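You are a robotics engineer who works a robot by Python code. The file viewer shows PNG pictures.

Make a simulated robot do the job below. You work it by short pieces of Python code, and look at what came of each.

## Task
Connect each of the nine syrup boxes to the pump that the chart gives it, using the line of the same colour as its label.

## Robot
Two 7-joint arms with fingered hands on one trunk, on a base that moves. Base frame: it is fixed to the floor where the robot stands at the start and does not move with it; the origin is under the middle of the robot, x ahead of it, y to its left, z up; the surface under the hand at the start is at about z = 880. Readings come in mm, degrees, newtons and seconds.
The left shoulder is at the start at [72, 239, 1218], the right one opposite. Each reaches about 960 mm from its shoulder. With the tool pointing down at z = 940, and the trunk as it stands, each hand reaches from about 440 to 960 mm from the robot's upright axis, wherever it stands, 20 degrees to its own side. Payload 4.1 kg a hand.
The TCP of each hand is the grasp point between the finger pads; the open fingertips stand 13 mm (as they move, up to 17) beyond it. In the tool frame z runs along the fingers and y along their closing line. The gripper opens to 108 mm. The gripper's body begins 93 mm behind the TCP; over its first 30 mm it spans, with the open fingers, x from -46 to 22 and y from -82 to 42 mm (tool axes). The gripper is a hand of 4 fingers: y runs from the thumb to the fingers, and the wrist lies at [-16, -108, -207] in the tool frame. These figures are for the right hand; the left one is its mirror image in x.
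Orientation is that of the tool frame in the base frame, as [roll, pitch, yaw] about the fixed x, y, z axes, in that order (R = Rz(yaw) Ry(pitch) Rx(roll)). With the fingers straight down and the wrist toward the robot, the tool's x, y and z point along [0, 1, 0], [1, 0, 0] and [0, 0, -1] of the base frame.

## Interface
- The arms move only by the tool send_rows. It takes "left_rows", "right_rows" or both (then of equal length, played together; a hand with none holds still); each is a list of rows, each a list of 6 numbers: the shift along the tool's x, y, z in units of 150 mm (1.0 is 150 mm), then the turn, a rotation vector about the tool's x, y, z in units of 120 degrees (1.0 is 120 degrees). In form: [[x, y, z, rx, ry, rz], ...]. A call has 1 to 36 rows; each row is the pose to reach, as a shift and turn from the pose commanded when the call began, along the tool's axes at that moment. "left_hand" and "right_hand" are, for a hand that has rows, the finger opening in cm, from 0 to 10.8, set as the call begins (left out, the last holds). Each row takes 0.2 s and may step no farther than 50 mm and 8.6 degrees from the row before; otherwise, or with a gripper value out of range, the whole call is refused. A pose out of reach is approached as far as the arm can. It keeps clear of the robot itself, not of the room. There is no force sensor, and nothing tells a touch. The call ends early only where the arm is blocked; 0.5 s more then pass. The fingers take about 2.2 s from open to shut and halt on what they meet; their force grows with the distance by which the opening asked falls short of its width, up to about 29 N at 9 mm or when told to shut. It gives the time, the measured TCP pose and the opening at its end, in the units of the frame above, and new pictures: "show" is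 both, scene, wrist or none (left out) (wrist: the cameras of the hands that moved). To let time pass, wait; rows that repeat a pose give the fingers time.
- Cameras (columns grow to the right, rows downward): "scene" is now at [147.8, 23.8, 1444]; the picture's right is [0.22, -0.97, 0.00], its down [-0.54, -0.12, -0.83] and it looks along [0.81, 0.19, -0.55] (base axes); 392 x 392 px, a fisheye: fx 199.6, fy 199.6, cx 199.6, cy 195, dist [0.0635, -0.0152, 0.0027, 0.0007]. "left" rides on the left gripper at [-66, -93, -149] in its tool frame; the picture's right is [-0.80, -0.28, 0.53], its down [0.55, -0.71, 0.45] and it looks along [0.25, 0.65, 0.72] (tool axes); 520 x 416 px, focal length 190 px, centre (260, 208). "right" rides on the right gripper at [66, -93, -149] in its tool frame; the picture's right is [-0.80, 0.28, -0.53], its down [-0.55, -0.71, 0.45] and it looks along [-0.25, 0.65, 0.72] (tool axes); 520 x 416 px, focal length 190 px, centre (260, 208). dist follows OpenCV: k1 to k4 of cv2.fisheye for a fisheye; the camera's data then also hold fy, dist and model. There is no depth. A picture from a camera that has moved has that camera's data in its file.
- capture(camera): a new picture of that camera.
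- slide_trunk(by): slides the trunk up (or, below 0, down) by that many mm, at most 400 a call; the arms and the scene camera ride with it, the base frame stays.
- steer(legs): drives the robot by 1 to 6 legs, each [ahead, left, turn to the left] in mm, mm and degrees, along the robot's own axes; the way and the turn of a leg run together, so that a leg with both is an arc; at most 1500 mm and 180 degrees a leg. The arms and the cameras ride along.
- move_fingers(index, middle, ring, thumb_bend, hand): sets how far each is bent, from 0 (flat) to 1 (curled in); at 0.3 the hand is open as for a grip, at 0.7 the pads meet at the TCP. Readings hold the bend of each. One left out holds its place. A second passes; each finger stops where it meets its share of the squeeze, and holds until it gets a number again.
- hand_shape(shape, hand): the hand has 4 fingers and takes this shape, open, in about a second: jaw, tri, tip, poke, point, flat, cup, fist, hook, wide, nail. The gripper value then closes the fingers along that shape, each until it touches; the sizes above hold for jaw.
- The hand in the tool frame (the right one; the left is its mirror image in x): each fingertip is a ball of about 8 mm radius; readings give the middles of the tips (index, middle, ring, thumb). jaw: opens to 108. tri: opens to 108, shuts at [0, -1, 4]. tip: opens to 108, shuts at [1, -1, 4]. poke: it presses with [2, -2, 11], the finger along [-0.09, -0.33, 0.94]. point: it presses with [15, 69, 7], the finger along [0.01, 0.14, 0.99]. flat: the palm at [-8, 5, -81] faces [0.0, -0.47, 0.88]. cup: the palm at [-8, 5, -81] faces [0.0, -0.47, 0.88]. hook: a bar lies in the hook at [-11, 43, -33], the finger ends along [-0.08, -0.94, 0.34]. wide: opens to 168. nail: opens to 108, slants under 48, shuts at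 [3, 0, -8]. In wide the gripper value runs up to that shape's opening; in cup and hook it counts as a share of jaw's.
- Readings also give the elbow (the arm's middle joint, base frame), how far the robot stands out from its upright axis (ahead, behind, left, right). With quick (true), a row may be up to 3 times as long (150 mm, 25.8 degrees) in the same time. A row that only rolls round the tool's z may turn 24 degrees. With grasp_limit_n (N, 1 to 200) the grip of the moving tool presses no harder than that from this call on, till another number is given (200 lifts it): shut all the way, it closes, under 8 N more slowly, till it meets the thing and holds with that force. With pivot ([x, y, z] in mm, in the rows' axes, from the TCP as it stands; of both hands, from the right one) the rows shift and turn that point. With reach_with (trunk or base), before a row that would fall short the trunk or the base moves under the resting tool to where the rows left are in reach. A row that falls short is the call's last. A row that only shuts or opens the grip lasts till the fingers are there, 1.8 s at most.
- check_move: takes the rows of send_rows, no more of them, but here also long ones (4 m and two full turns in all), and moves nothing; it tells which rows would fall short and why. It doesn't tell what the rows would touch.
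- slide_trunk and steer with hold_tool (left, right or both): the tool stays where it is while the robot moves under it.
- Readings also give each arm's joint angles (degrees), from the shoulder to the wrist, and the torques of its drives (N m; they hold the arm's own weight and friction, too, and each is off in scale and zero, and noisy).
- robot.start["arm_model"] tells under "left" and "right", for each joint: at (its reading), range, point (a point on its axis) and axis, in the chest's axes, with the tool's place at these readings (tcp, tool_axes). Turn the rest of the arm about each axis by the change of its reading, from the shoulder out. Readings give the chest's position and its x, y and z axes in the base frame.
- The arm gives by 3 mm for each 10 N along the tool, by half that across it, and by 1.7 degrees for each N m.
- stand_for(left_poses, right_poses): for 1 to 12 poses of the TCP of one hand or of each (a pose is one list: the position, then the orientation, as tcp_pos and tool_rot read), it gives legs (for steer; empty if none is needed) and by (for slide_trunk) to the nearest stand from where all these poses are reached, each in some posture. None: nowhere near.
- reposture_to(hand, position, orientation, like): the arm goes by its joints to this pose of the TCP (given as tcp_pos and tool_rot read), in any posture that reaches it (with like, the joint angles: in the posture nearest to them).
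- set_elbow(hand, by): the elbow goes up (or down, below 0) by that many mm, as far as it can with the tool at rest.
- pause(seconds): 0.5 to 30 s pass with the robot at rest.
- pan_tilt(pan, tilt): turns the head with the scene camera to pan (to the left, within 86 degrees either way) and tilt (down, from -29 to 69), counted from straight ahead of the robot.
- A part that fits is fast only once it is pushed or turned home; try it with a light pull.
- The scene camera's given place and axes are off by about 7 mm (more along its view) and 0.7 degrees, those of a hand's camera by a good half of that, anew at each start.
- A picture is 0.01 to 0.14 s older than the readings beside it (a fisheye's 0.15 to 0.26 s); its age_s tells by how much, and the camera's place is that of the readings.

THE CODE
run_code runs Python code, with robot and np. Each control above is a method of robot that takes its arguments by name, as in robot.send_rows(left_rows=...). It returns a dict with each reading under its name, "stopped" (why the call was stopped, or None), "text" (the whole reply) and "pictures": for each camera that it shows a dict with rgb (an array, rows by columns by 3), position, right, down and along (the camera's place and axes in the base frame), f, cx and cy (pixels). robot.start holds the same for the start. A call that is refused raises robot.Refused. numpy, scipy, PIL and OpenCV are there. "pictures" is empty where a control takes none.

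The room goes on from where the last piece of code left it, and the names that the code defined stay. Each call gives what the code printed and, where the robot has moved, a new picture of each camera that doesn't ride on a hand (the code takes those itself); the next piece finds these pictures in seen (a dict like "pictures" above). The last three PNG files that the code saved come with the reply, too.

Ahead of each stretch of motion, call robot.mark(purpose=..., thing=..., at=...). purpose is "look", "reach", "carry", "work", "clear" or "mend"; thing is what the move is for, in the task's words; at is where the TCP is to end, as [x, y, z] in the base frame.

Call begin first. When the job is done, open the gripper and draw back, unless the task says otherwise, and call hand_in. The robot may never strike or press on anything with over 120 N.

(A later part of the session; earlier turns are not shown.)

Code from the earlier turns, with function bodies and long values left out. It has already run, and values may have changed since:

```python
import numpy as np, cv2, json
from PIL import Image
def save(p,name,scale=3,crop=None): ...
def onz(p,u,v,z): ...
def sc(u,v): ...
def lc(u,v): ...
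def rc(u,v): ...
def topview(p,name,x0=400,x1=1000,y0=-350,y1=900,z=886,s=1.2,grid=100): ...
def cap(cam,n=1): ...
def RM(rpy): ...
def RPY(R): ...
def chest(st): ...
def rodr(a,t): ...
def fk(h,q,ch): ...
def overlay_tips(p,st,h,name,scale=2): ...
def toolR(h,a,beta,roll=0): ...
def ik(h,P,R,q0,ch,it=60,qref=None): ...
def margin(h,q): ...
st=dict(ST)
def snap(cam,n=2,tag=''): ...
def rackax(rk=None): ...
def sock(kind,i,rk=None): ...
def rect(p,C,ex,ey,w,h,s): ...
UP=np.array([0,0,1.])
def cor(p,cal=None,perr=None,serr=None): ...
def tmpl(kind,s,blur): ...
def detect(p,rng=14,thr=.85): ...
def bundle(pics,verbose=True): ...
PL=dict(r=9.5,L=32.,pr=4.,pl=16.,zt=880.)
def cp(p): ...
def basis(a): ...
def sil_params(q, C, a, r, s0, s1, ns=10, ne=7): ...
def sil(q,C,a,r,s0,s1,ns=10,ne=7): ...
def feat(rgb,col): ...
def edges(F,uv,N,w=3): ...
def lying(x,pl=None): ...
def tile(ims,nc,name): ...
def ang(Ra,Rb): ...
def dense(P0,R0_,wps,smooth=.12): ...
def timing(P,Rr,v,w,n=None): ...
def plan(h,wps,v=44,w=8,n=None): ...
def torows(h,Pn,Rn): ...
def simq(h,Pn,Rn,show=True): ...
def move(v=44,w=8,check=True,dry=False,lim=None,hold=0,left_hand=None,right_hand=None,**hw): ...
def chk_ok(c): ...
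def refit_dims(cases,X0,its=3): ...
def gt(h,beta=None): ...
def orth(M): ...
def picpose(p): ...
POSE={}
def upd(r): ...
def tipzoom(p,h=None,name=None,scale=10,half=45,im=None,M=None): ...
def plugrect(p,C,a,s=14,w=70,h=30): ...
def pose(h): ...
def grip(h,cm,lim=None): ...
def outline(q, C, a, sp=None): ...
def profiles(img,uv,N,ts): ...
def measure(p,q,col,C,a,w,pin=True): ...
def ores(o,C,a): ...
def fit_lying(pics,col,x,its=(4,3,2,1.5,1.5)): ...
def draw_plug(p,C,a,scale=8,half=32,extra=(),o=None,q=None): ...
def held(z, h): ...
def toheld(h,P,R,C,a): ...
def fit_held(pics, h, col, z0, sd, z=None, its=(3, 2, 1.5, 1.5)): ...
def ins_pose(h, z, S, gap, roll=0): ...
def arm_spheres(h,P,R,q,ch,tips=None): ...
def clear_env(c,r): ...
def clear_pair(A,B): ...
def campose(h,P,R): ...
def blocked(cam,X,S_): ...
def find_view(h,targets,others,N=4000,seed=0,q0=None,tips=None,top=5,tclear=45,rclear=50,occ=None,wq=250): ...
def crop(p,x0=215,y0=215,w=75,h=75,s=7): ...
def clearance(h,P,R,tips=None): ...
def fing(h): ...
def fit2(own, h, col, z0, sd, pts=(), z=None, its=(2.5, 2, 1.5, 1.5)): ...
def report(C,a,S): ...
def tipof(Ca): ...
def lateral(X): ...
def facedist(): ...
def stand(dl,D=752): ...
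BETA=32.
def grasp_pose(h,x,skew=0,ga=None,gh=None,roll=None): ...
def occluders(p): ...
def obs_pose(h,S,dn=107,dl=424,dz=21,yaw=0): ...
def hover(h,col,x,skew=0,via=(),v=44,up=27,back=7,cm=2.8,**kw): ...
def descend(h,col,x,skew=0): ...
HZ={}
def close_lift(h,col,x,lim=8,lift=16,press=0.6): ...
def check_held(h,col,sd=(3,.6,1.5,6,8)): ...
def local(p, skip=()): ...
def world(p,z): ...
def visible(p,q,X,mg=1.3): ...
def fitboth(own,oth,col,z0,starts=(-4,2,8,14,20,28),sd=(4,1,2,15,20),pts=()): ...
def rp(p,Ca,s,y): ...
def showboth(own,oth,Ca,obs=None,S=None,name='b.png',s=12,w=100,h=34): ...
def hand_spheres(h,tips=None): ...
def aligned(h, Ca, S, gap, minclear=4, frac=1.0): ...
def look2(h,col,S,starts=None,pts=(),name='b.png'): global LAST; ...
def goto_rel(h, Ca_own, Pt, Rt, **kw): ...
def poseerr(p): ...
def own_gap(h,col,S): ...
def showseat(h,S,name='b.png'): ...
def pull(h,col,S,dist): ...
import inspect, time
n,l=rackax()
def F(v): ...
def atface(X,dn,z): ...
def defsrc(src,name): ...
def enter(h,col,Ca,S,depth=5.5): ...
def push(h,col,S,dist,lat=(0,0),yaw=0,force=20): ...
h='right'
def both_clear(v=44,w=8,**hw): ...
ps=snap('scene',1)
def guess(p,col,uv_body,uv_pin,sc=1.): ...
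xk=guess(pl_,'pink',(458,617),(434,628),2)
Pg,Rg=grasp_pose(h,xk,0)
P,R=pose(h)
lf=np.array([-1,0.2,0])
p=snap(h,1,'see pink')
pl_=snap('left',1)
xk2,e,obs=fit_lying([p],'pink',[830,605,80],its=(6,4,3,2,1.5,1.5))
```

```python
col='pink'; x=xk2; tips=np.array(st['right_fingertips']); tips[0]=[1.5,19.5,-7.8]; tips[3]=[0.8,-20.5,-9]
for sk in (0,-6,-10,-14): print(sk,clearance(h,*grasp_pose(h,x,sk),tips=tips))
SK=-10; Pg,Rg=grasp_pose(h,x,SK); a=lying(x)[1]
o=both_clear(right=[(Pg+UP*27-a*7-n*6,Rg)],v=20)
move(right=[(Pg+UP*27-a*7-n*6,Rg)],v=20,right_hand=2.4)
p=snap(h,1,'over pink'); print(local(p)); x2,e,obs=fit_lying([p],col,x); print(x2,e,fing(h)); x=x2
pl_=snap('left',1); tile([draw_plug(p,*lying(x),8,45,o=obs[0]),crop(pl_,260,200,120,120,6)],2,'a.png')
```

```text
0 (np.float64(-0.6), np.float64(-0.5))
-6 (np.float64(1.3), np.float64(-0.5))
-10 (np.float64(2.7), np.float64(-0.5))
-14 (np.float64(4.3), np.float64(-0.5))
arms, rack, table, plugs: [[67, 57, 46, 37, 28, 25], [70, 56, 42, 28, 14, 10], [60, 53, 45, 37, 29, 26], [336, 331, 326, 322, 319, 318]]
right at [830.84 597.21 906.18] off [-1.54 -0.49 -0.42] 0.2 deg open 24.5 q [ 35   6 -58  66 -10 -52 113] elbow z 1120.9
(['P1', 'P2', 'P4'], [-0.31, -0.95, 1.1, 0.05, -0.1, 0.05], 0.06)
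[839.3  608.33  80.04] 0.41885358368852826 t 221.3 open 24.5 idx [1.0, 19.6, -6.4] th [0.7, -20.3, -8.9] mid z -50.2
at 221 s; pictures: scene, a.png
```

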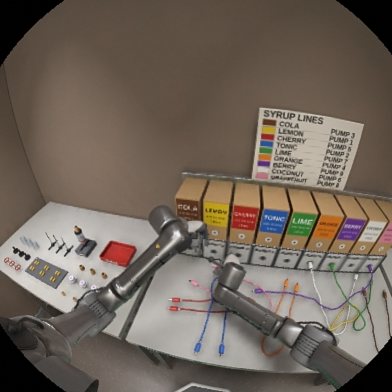

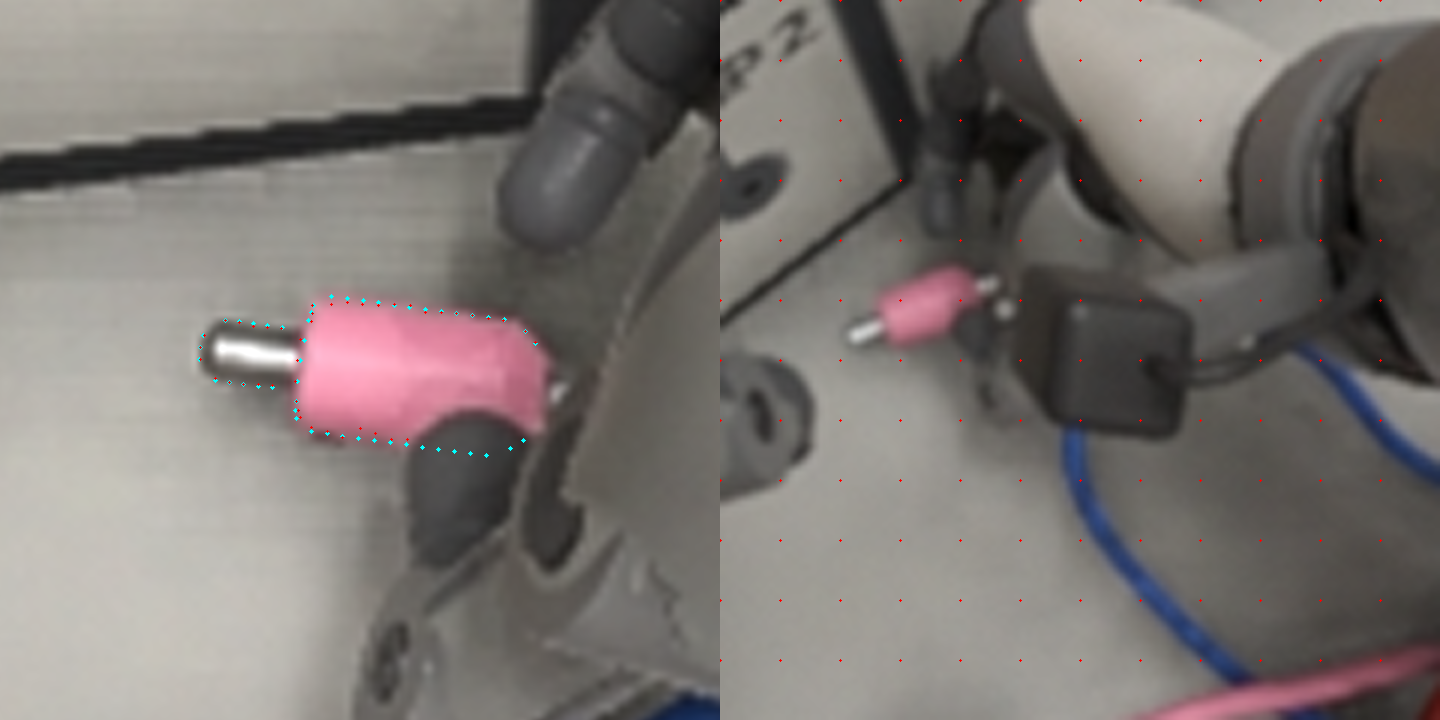

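```python
SK=-13; Pg,Rg=grasp_pose(h,x,SK); Pg=Pg-n*1.0
move(right=[(Pg,Rg)],v=10)
p=snap(h,1,'at pink'); x2,e,obs=fit_lying([p],col,x); z=toheld(h,*pose(h),*lying(x2)); print(x2,e,z,clearance(h,*pose(h))); im1=draw_plug(p,*lying(x2),8,34,o=obs[0]); x=x2
tile([im1],1,'b.png')
assert abs(z[1])<3 and abs(z[0]-3)<3 and z[2]>5.5
ims=close_lift(h,col,x)
tile(ims,2,'a.png')
```

```text
right at [839.63 605.01 881.34] off [ 1.25 -0.06  1.74] 0.4 deg open 24.6 q [ 36   2 -58  56 -15 -49 119] elbow z 1118.5
[838.38 607.89  80.36] 0.3173868184496776 [  2.23  -2.27   7.85 -13.28  -0.42] (np.float64(3.9), np.float64(1.2))
[839.55 604.73 880.17] t 224.4 open 15.4 idx [1.3, 13.8, -8.0] th [0.6, -15.7, -9.2] mid z -57.2
lay [  2.51  -2.29   9.02 -13.2   -0.31] gripped [ 2.58 -2.18  8.85 -9.58 -1.06] 0.34
right at [839.82 605.87 895.72] off [ 0.26  1.14 -0.45] 0.2 deg open 13.9 q [ 36   3 -57  59 -14 -51 118] elbow z 1121.1
t 225.6 open 13.9 idx [1.3, 13.5, -6.6] th [0.6, -15.7, -9.2] mid z -60.5
lifted [ 2.54 -2.16  8.53 -7.45 -1.85] 0.33
at 226 s; pictures: scene, b.png, a.png
```

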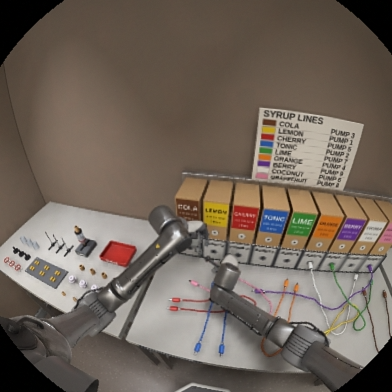

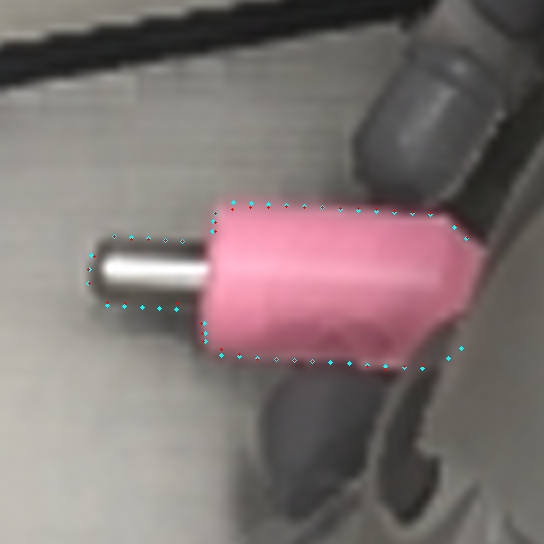

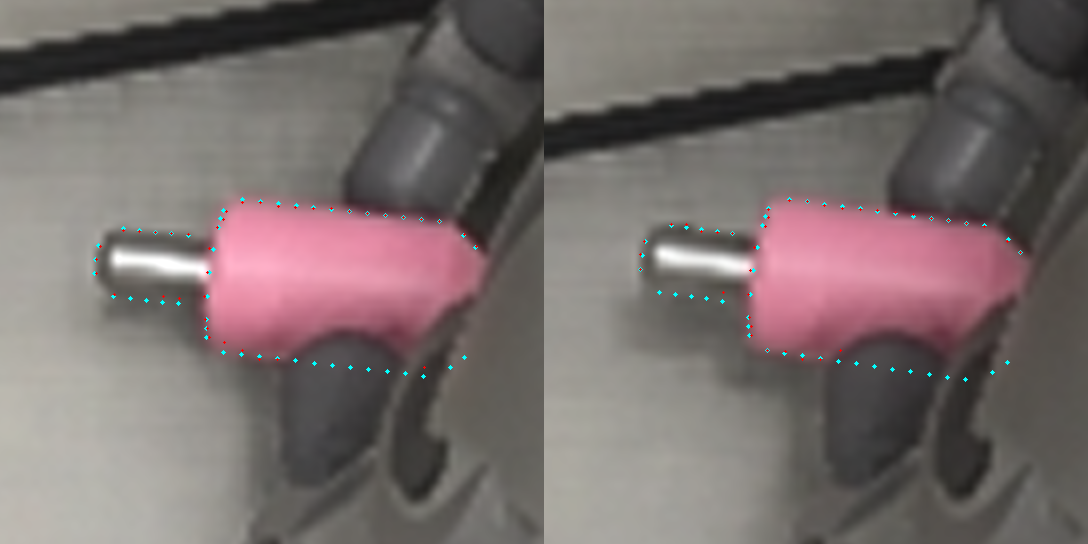

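```python
S=sock('P',8); HZ[h]=np.array([2.8,-0.8,8.,0.,8.])
Pi,Ri=ins_pose(h,HZ[h],S,15,5)
robot.mark(purpose='carry',thing='pink line to pump 8',at=F(Pi))
P,R=pose(h); sh=lateral(S)[0]+300; S0=S-l*sh; print(sh)
Po,Ro=obs_pose('left',S0); Pl,Rl=pose('left')
wp=[(P+UP*35-n*25-l*10,R),(atface(P-l*140,115,975),toolR(h,lying([0,0,42])[1],BETA,0)),(atface(S0+l*15,100,978),toolR(h,n,BETA,3))]
wl=[(Pl+[0,0,2],Rl),(Po,Ro)]
o=both_clear(right=wp,left=wl,v=36)
assert o[:,0].min()>15
move(right=wp,left=wl,v=36); print(fing(h))
p=snap(h,1,'carry'); ps=snap('scene',1); topview(cp(ps),'c.png'); tile([crop(p,200,205,100,100,7)],1,'a.png')
```

```text
-272.19081239845787
arms, rack, table, plugs: [[18, 40, 62, 82, 88, 98, 112, 129, 146, 166, 187, 210, 218], [20, 38, 52, 53, 53, 53, 53, 53, 53, 53, 53, 53, 53], [29, 51, 64, 74, 84, 92, 94, 95, 95, 92, 82, 71, 68], [322, 312, 294, 274, 256, 238, 212, 181, 151, 123, 99, 81, 77]]
right at [832.63 240.3  978.53] off [ 0.37 -2.15  0.53] 0.2 deg open 13.0 q [ 20  18 -32  92 -19 -96 133] elbow z 1090.0
left at [770.78 646.7  960.76] off [-0.31 -0.2   0.38] 0.3 deg open 27.4 q [ 20  20 -28  98  26 -64  26] elbow z 1095.2
t 228.6 open 13.0 idx [3.7, 13.7, -7.4] th [0.6, -15.7, -9.2] mid z -60.6
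at 231 s; pictures: scene, c.png, a.png
```

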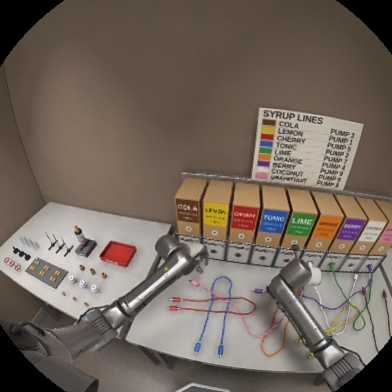

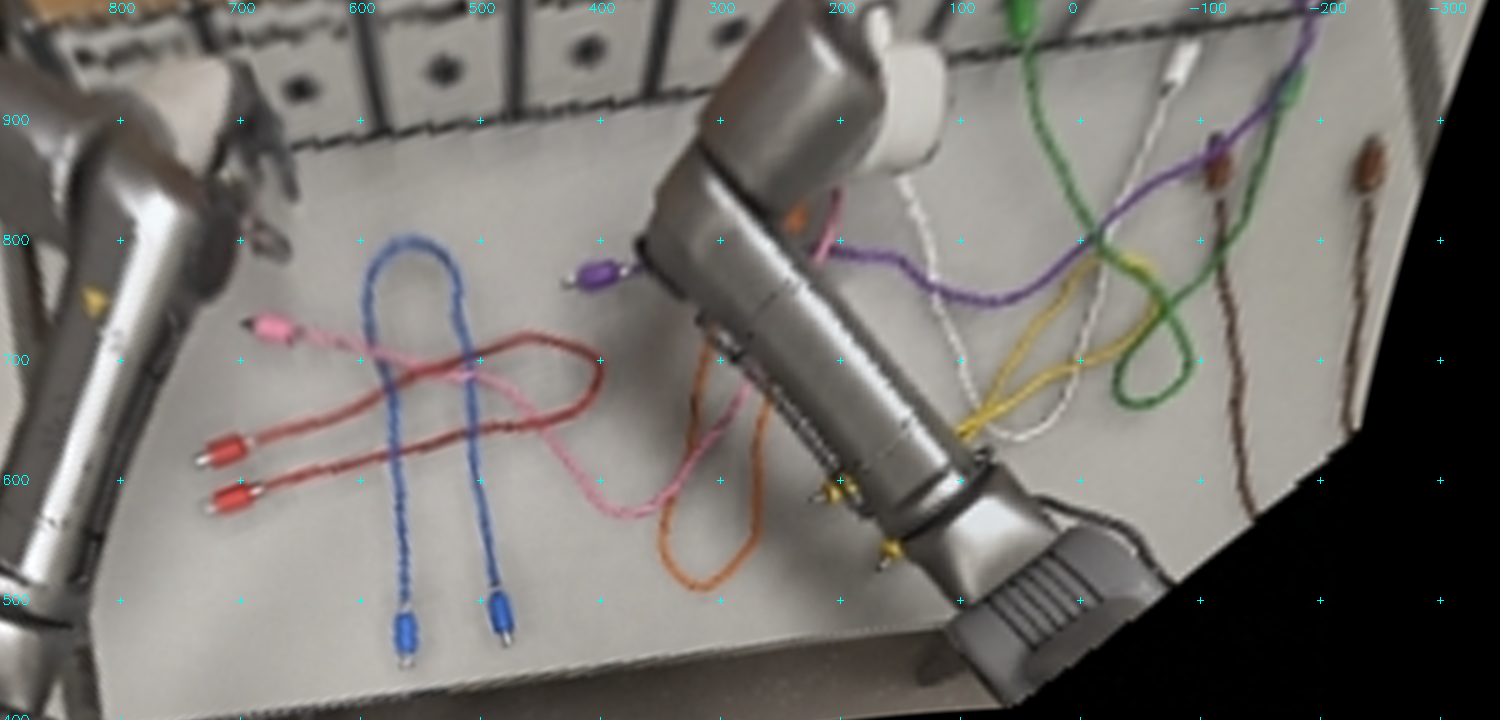

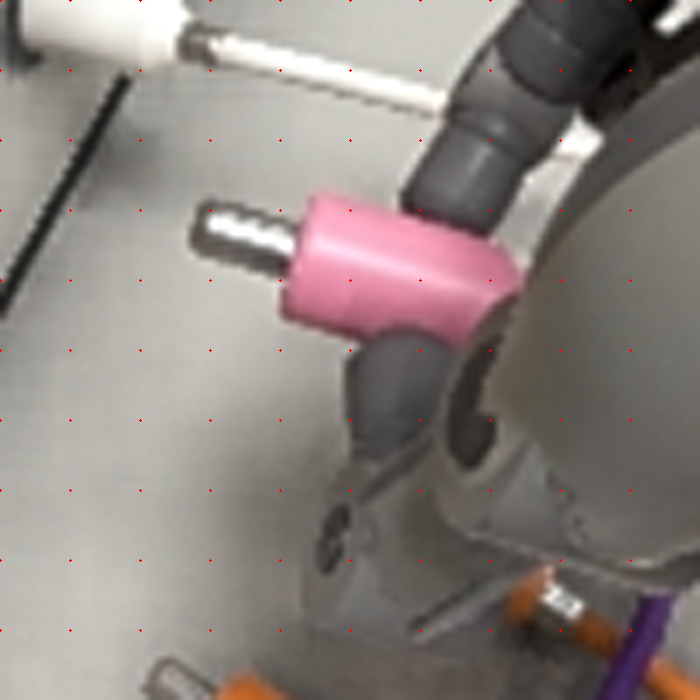

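```python
stand(lateral(S)[0]+300)
HZ[h]=np.array([2.8,-0.8,8.,0.,10.])
im,p=check_held(h,col,sd=(3,.6,1,5,1))
POSE.clear(); P,R=pose(h); c,a=held(HZ[h],h); Ca=(P+R@c,R@a); report(*Ca,S)
Pt,Rt=aligned(h,Ca,S,12); print(Pt,RPY(Rt))
tile([im],1,'a.png')
o=both_clear(right=[(Pt-n*18+UP*4,Rt),(Pt,Rt)],v=22)
move(right=[(Pt-n*18+UP*4,Rt),(Pt,Rt)],v=22)
Ca=look2(h,col,S,starts=(0,6,12,18,25)); ps=snap('scene',1); topview(cp(ps),'c.png')
```

```text
base [179.5, 178.2, 7.4] face 756 t 234.3
held [ 2.09 -0.69  7.77  1.85 10.04] 0.59 t 234.3 open 12.9 idx [2.6, 14.0, -7.4] th [0.6, -15.7, -9.2] mid z -59.0
pin end: gap 69.1 left 20.4 up 52.8 | yaw -2.1 pitch 9.9
left tipped by 2.5, clearance when home 5.0
[927.2  -35.03 930.72] [-176.84  -24.52    8.25]
arms, rack, table, plugs: [[223, 232, 241, 248, 250], [86, 73, 60, 40, 33], [91, 76, 62, 52, 50], [81, 71, 66, 62, 60]]
right at [926.94 -34.5  930.24] off [-0.26  0.53 -0.48] 0.1 deg open 14.1 q [ 28  18 -31  73 -12 -87 129] elbow z 1116.2
(['P8', 'B8', 'B9'], [-0.36, -0.07, 0.23, 0.02, 0.09, 0.05], 0.09) (['P5', 'P8', 'B4', 'B5'], [0.16, 0.09, -0.01, 0.0, 0.08, 0.01], 0.05)
  score 45.5 [29.2  9.1] [ 2.69 -0.37 10.5  21.8  18.5 ]
  score 44.8 [29.3  8.7] [ 2.78 -0.18 10.23 21.54 18.9 ]
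  score 43.8 [28.8  8.4] [ 2.79 -0.05 10.02 20.77 20.08]
pin end: gap 13.0 left -9.3 up 5.3 | yaw -19.8 pitch 9.3
at 240 s; pictures: scene, a.png, b.png, c.png
```

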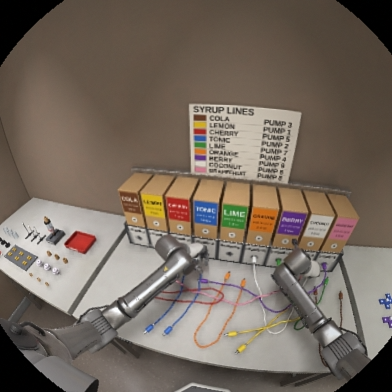

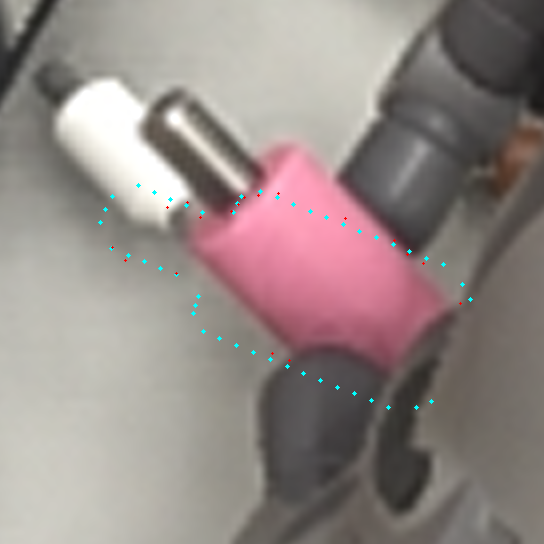

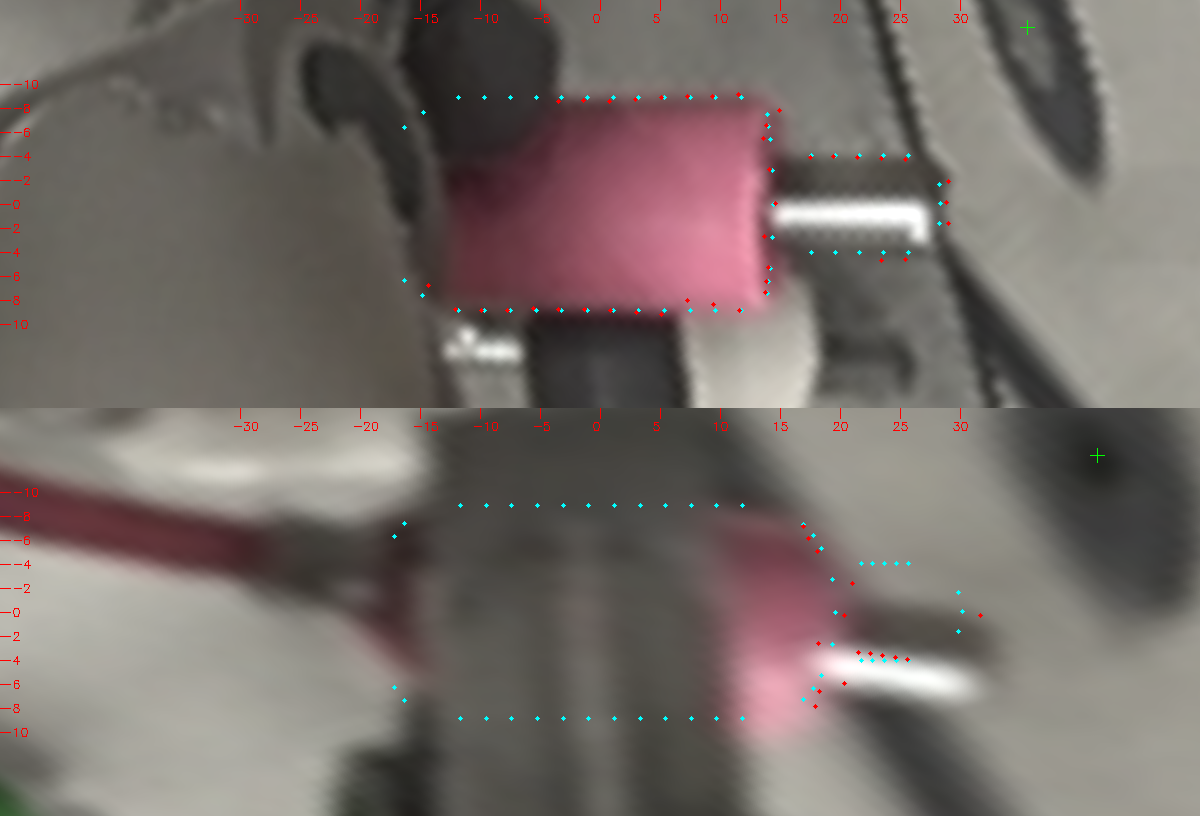

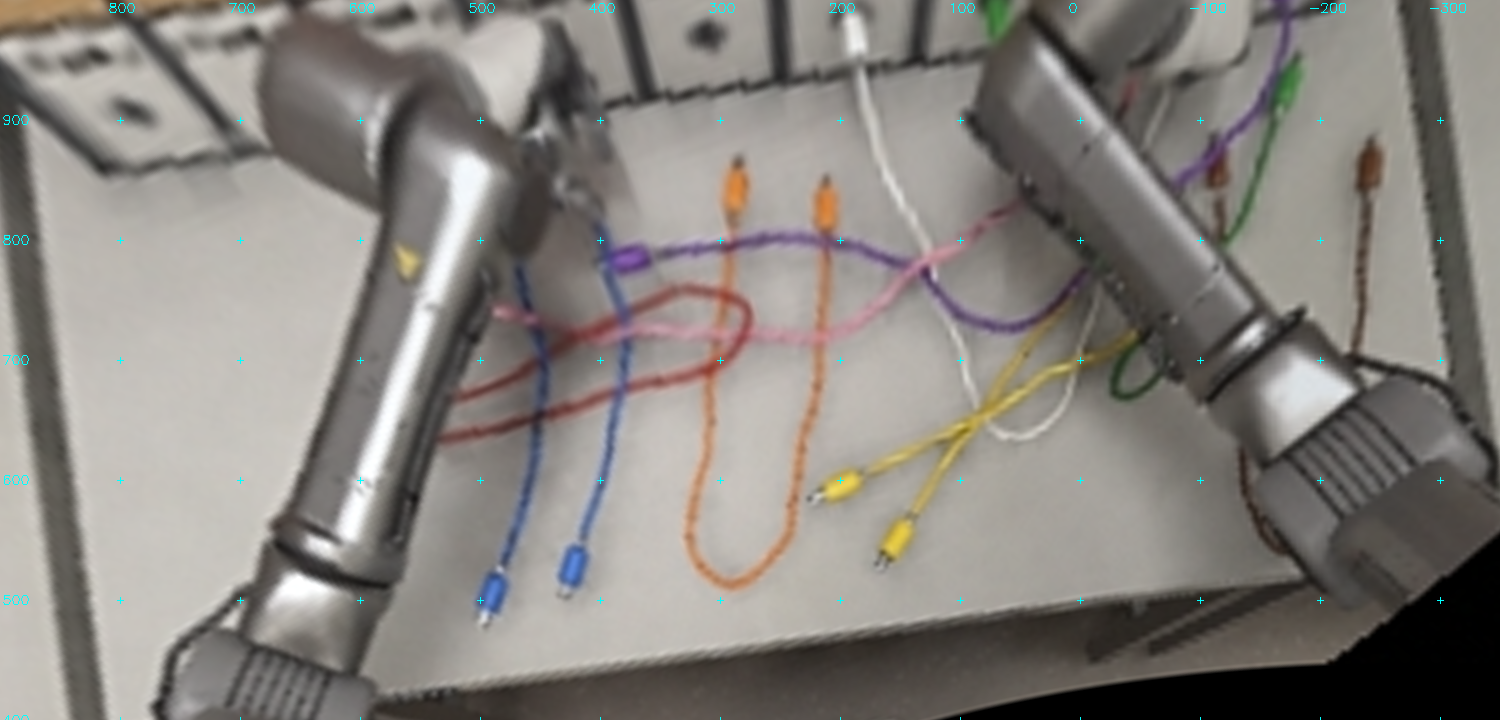

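```python
def own_search(p,h,col,z0,yaws=(-24,-14,-5,4,13,22,31)):
    best=[]
    for yw in yaws:
        zi=np.array(z0,float); zi[3]=yw
        z,e,obs,Ca=fit_held([p],h,col,zi,np.array([4,.8,1.2,15,1.]),its=(4,3,2,1.5))
        o=obs[0]; P,R=picpose(p); sc=float((o['W']*np.exp(-.5*(ores(o,*Ca)/np.maximum(o['W'],1e-3)/.5)**2)).sum()); best.append((sc,z,obs,Ca))
    best.sort(key=lambda b:-b[0]); return best[0]
def look2(h,col,S,starts=None,pts=(),name='b.png',search=True,fresh=True):
    global LAST
    o='left' if h=='right' else 'right'
    if fresh:
        for k in range(3):
            pa=snap(h,1,'own '+col); pb=snap(o,1,'side '+col); pa2=snap(h,1,'own '+col)
            if np.abs(cv2.GaussianBlur(pa['rgb'][200:300,200:320].astype(float)/pa['rgb'][200:300,200:320].mean()-pa2['rgb'][200:300,200:320]/pa2['rgb'][200:300,200:320].mean(),(0,0),1)).max()<.15: break
            print('still moving')
        print(local(pa2),local(pb))
    else: pa2,pb=LAST
    z0=HZ[h].copy()
    if search: sc,z0,_,_=own_search(pa2,h,col,z0); print('own %.1f'%sc,z0)
    Ca,obs=fitboth(pa2,pb,col,z0,starts=starts if starts is not None else z0[4]+np.arange(-15,21,5),pts=pts); report(*Ca,S); showboth(pa2,pb,Ca,obs,S,name)
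    LAST=(pa2,pb); return Ca
t0=time.time(); Ca=look2(h,col,S,starts=(15,20,25,30,35,40)); print(time.time()-t0)
tile([crop(LAST[1],400,20,100,80,9)],1,'a.png')
```

```text
(['P8', 'B8', 'B9'], [-0.35, -0.05, 0.2, 0.02, 0.08, 0.05], 0.09) (['P5', 'P8', 'B4', 'B5'], [0.16, 0.09, -0.01, 0.0, 0.07, 0.01], 0.05)
own 24.9 [ 2.67 -0.16 10.35 20.72 19.13]
  score 60.2 [23.6 18.7] [ 3.42  0.55  9.89 11.76 35.22]
  score 59.6 [23.8 18.1] [ 2.95  0.15  9.82 13.38 34.49]
  score 59.5 [23.5 18.3] [ 3.35  0.45 10.02 11.66 35.42]
pin end: gap 13.8 left -5.4 up 12.5 | yaw -10.6 pitch 26.8
4.8791162967681885
at 240 s; pictures: b.png, a.png
```

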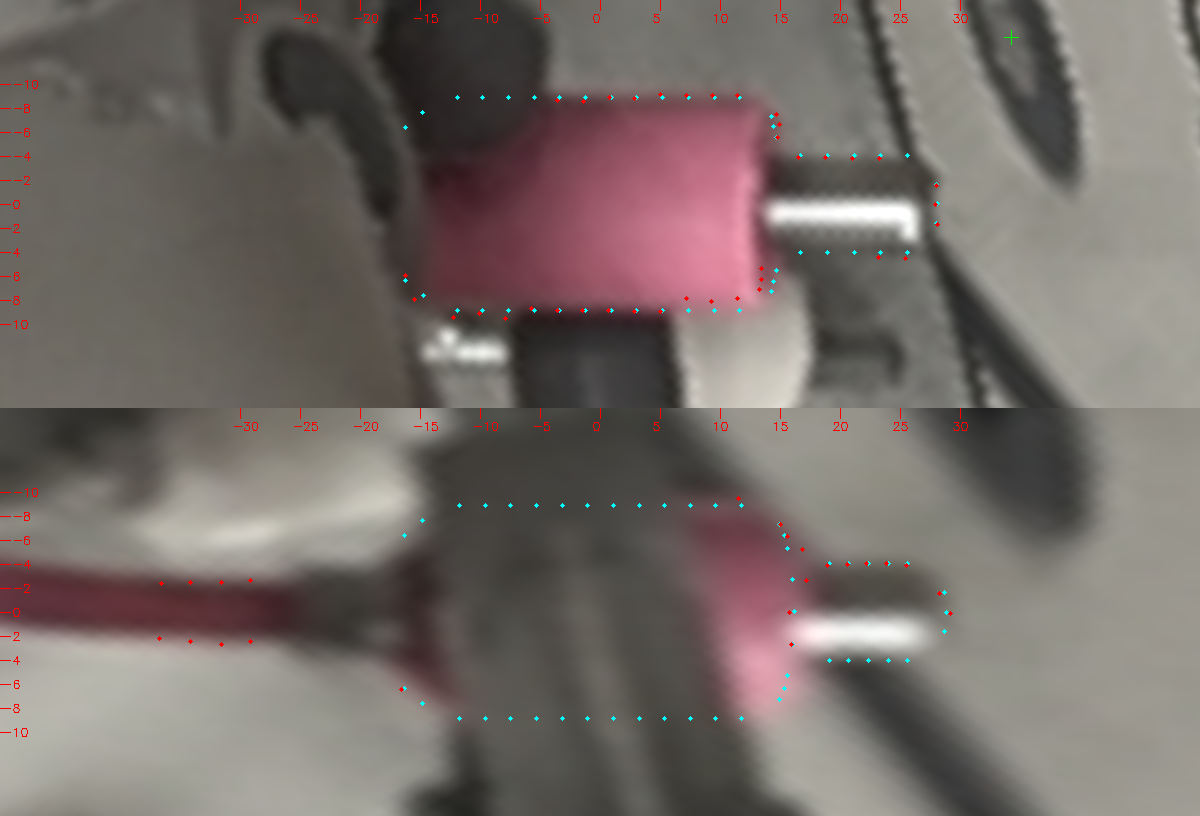

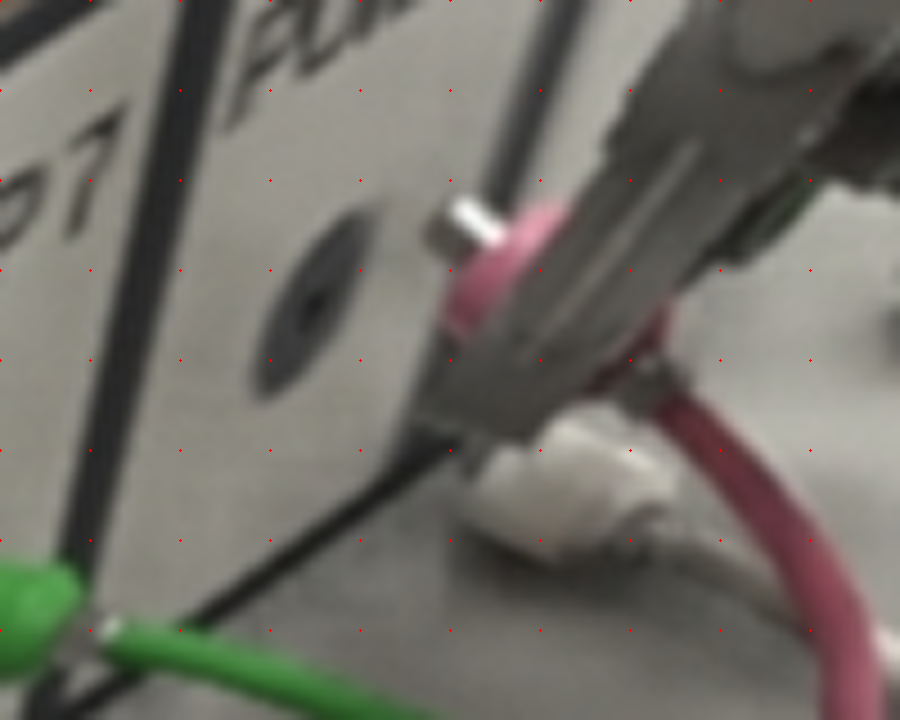

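```python
P,R=poseerr(LAST[0]); POSE[h]=(P,R); G=P+R@(-2.7*gt(h)[0]+8.5*gt(h)[1]); Y=rodr(UP,np.radians(9)); R2=Y@R
G2=S-n*(12+32.3)-UP*7; P2=G2+Y@(P-G); P1=P2-UP*19-n*4+l*2
print(P,P1,P2,clearance(h,P1,R2))
move(right=[(P1,R2),(P1-UP*1,R2),(P2,R2)],v=7,w=5)
HZ[h][4]=22
Ca=look2(h,col,S)
```

```text
[927.12 -34.66 930.12] [922.68 -32.45 904.62] [926.91 -33.9  923.62] (np.float64(34.7), np.float64(24.5))
right at [924.61 -33.86 922.89] off [-2.3   0.04 -0.72] 0.0 deg open 12.1 q [ 26  21 -33  76  -9 -81 123] elbow z 1112.6
(['P8', 'B8', 'B9'], [-1.22, -0.77, 0.31, 0.06, -0.01, 0.04], 0.1) (['P5', 'P8', 'B4', 'B5'], [0.17, 0.07, 0.07, 0.01, 0.07, -0.01], 0.06)
own 25.7 [ 3.23  0.82  9.61 19.87 22.42]
  score 62.9 [21.3 20.9] [ 3.59  0.59 10.14 14.28 33.09]
  score 62.7 [20.9 21. ] [ 3.62  0.61 10.16 14.24 33.12]
  score 62.7 [21.1 20.9] [ 3.61  0.6  10.14 14.25 33.11]
pin end: gap 13.4 left -1.0 up 4.6 | yaw -3.8 pitch 24.4
at 242 s; pictures: scene, b.png
```

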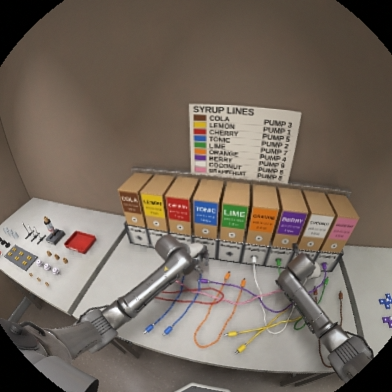

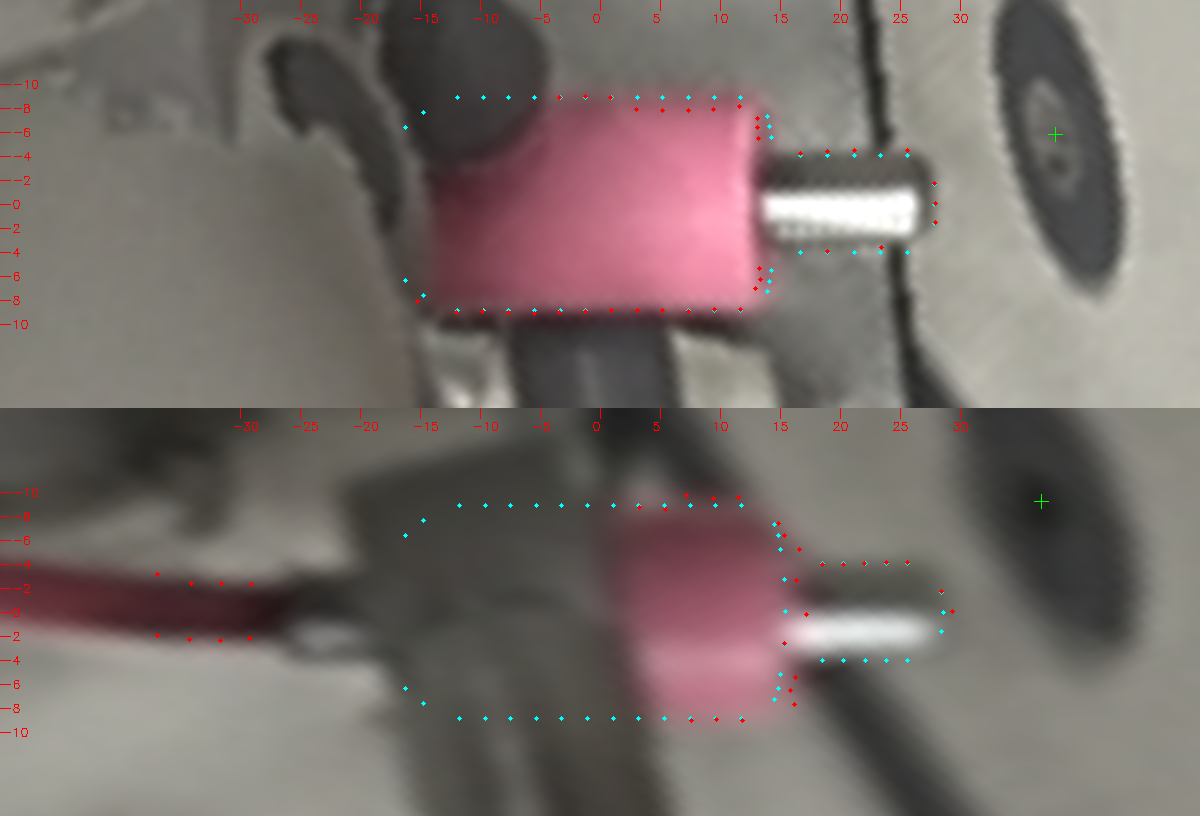

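```python
def gripc(h): return -2.7*gt(h)[0]+8.8*gt(h)[1]
def aligned(h,Ca,S,gap,minclear=4,frac=1.,depth=None,maxturn=40):
    # turn the hand about the pin's end so that the pin is square, as far as the hand clears the rack with the pin `depth` mm in
    n,l=rackax(); P,R=pose(h); C,a=Ca; T=tipof(Ca); ax=np.cross(a,n); s_=np.linalg.norm(ax); D=rodr(ax/max(s_,1e-9),frac*np.arctan2(s_,a@n))
    depth=PL['pl']+1.5 if depth is None else depth; G=P+R@gripc(h); Lg=(T-G)@a
    yax=D@R[:,1]; yax=yax-n*(yax@n); yax/=np.linalg.norm(yax); sg=1 if h=='right' else -1
    for back in np.arange(0,maxturn,.5):
        D2=rodr(yax,sg*np.radians(back))@D
        Ph=S+n*(depth-Lg)+D2@(P-G)
        if clearance(h,Ph,D2@R)[0]>=minclear: break
    print('left tipped by %.1f, clearance'%back,clearance(h,Ph,D2@R)[0])
    return S-n*gap+D2@(P-T),D2@R
POSE[h]=poseerr(LAST[0])
for d in (2,5,15.9): Pt,Rt=aligned(h,Ca,S,4.5,depth=d); print(d,Pt,RPY(Rt))
```

```text
left tipped by 13.5, clearance 5.1
2 [931.57 -33.14 924.57] [-174.8   -13.69   18.14]
left tipped by 14.5, clearance 4.7
5 [931.82 -33.03 924.  ] [-174.99  -14.67   18.04]
left tipped by 23.5, clearance 4.0
15.9 [934.52 -31.96 919.02] [-176.64  -23.44   17.32]
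at 242 s; pictures: none, as the robot has not moved
```

```python
POSE[h]=poseerr(LAST[0]); Pt,Rt=aligned(h,Ca,S,5,depth=4)
move(right=[(Pt,Rt)],v=6,w=4)
Ca=look2(h,col,S,search=False,starts=HZ[h][4]+np.array([-6,0,6]))
```

```text
left tipped by 14.0, clearance 4.4
right at [930.77 -32.01 924.68] off [-0.43  1.14  0.4 ] 0.4 deg open 13.2 q [ 32  20 -32  70   0 -87 115] elbow z 1133.9
(['B8'], [-0.42, -0.18, -0.08, 0.01, -0.02, -0.01], 0.01) (['P5', 'P8', 'B4', 'B5'], [0.11, 0.12, 0.04, 0.03, 0.1, -0.02], 0.1)
  score 65.4 [28.4 18.5] [ 3.08  0.23 10.51 14.01 34.71]
  score 65.3 [28.4 18.5] [ 3.08  0.23 10.51 14.01 34.71]
  score 65.3 [28.4 18.5] [ 3.07  0.23 10.51 14.01 34.71]
pin end: gap 5.4 left 1.5 up 1.6 | yaw -2.0 pitch 15.3
at 243 s; pictures: scene, b.png
```

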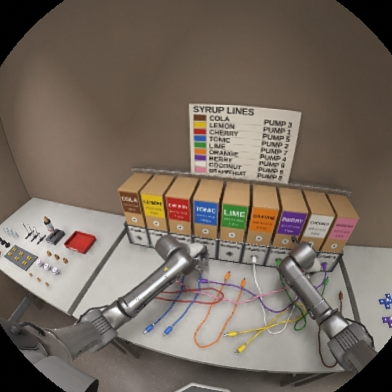

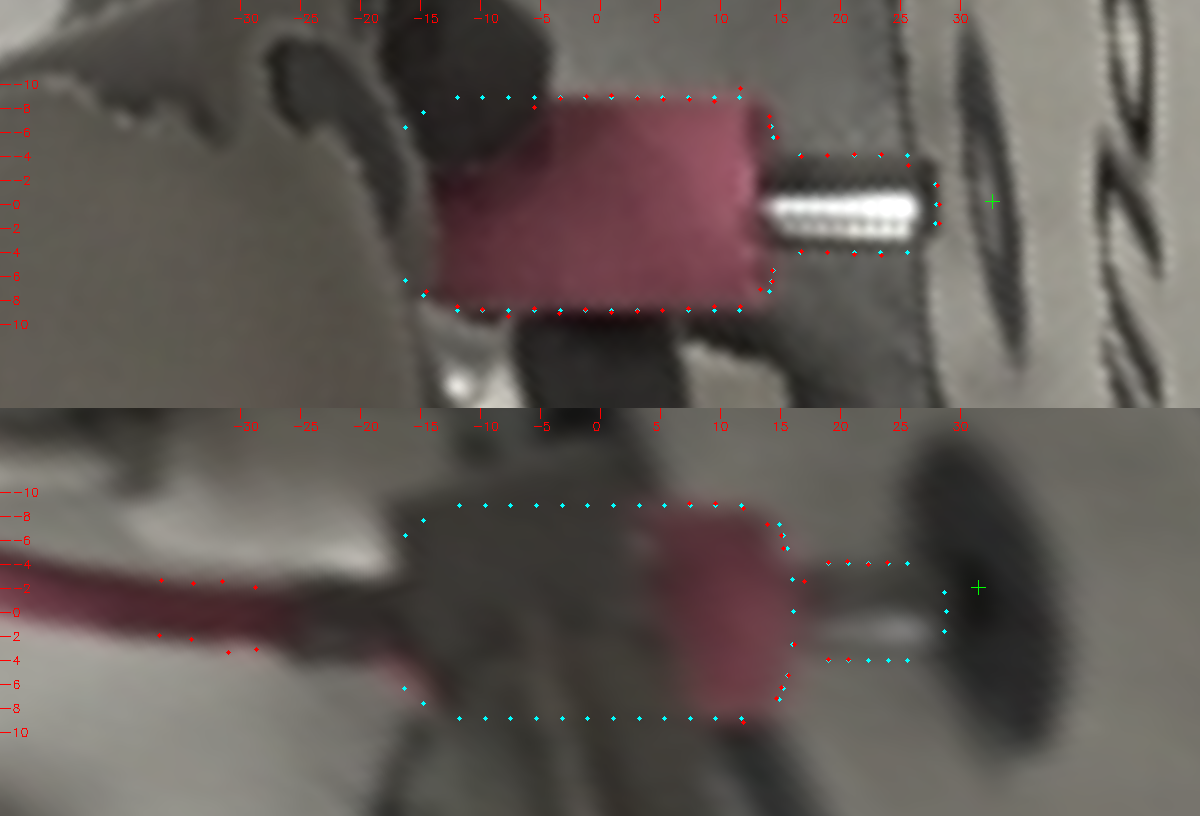

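```python
def push(h,col,S,dist,lat=(0,0),yaw=0,force=20,home=None,minclear=4):
    n,l=rackax(); P,R=pose(h); D=n*dist+l*lat[0]+UP*lat[1]; G=P+R@gripc(h); sg=1 if h=='right' else -1
    yax=R[:,1]-n*(R[:,1]@n); yax/=np.linalg.norm(yax); home=dist-3 if home is None else home
    for back in np.arange(0,30,.5):
        Y=rodr(yax,sg*np.radians(back))@rodr(UP,np.radians(yaw))
        if clearance(h,G+Y@(P-G)+n*home,Y@R)[0]>=minclear: break
    k=max(2,int(np.ceil(dist/3.5))); f=np.linspace(0,1,k+1)[1:]; Pn=[];Rn=[]
    for x in f:
        Y=rodr(yax,sg*np.radians(back*min(1,x*dist/max(home,1))))@rodr(UP,np.radians(yaw*np.clip((x-.3)/.5,0,1))); Pn.append(G+Y@(P-G)+n*dist*x+(D-n*dist)*min(1,2.5*x)); Rn.append(Y@R)
    upd(robot.send_rows(**{h+'_rows':torows(h,Pn,Rn),h+'_hand':0,'grasp_limit_n':force}))
    Pm,Rm=pose(h); HZ[h][3:]=toheld(h,Pm,Rm,Pm,n)[3:]
    g,z,p=own_gap(h,col,S); short=float((Pn[-1]-pose(h)[0])@n)
    print('pushed (tilted back %.1f): body to face %.1f slip %.1f arm short %.1f j6 %.2f clear %.1f'%(back,g,z[0]-HZ[h][0],short,st[h+'_joint torques'][5],clearance(h,*pose(h))[0]),fing(h),'z',z); return g,short,p
robot.mark(purpose='work',thing='pink plug into pump 8',at=F(S-n*20))
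g,p=enter(h,col,Ca,S,depth=5)
showseat(h,S,'b.png')
```

```text
entered: body to face 11.1 (free would be 9.4), slip -0.0, hand off [-1.6  -0.35 -0.66] t 244.6 open 13.5 idx [1.7, 13.2, -7.9] th [0.6, -15.7, -9.2] mid z -63.0 z [ 3.78  0.16  9.08 12.8  19.39]
at 245 s; pictures: scene, b.png
```

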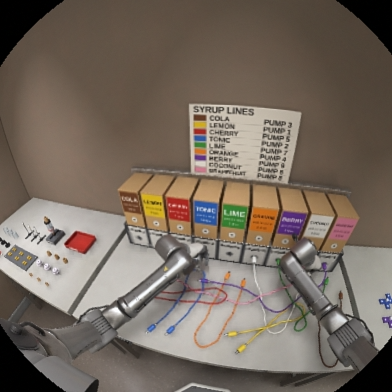

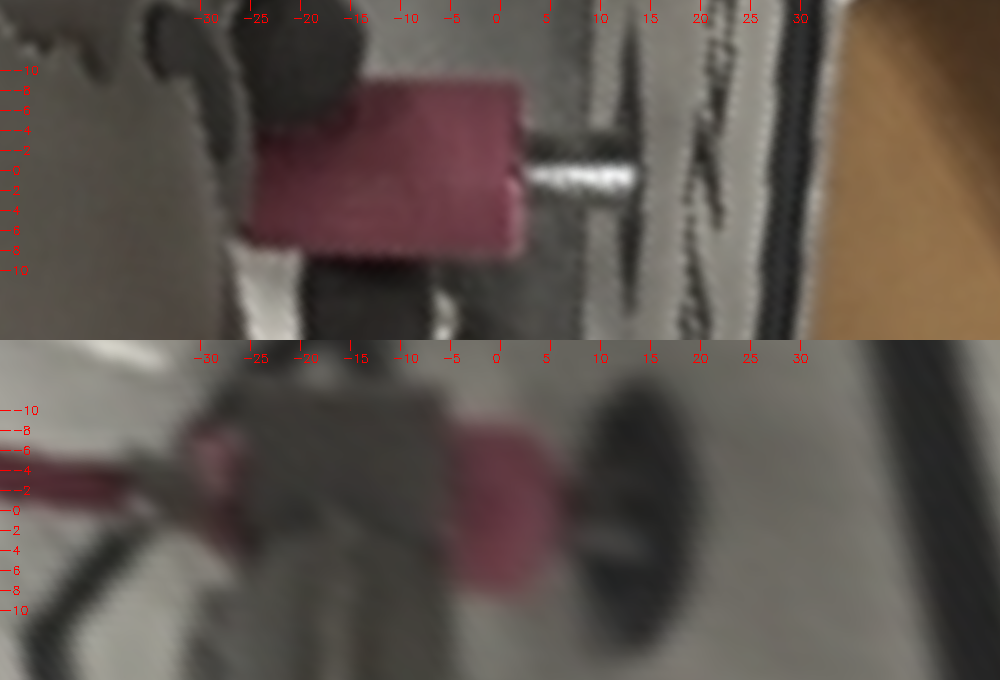

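```python
g,short,p=push(h,col,S,g+4.5,(-0.3,1.3))
showseat(h,S,'a.png')
if g<1.6:
    g,p=pull(h,col,S,short+3.8); showseat(h,S,'b.png')
    ps=snap('scene',1); pl_=snap('left',1); print(local(pl_)); topview(cp(ps),'c.png')
```

```text
pushed (tilted back 10.5): body to face 0.4 slip -2.2 arm short 2.7 j6 2.82 clear 4.5 t 246.1 open 11.7 idx [1.4, 11.6, -8.7] th [1.9, -15.2, -9.1] mid z -63.0 z [ 1.6  -1.63  8.95 10.71  8.14]
pulled: body to face 1.7 hand moved -2.7 j6 -0.42
(['P5', 'B4', 'B5'], [-0.35, -0.45, -0.89, 0.06, -0.02, -0.01], 0.06)
at 248 s; pictures: scene, a.png, b.png, c.png
```

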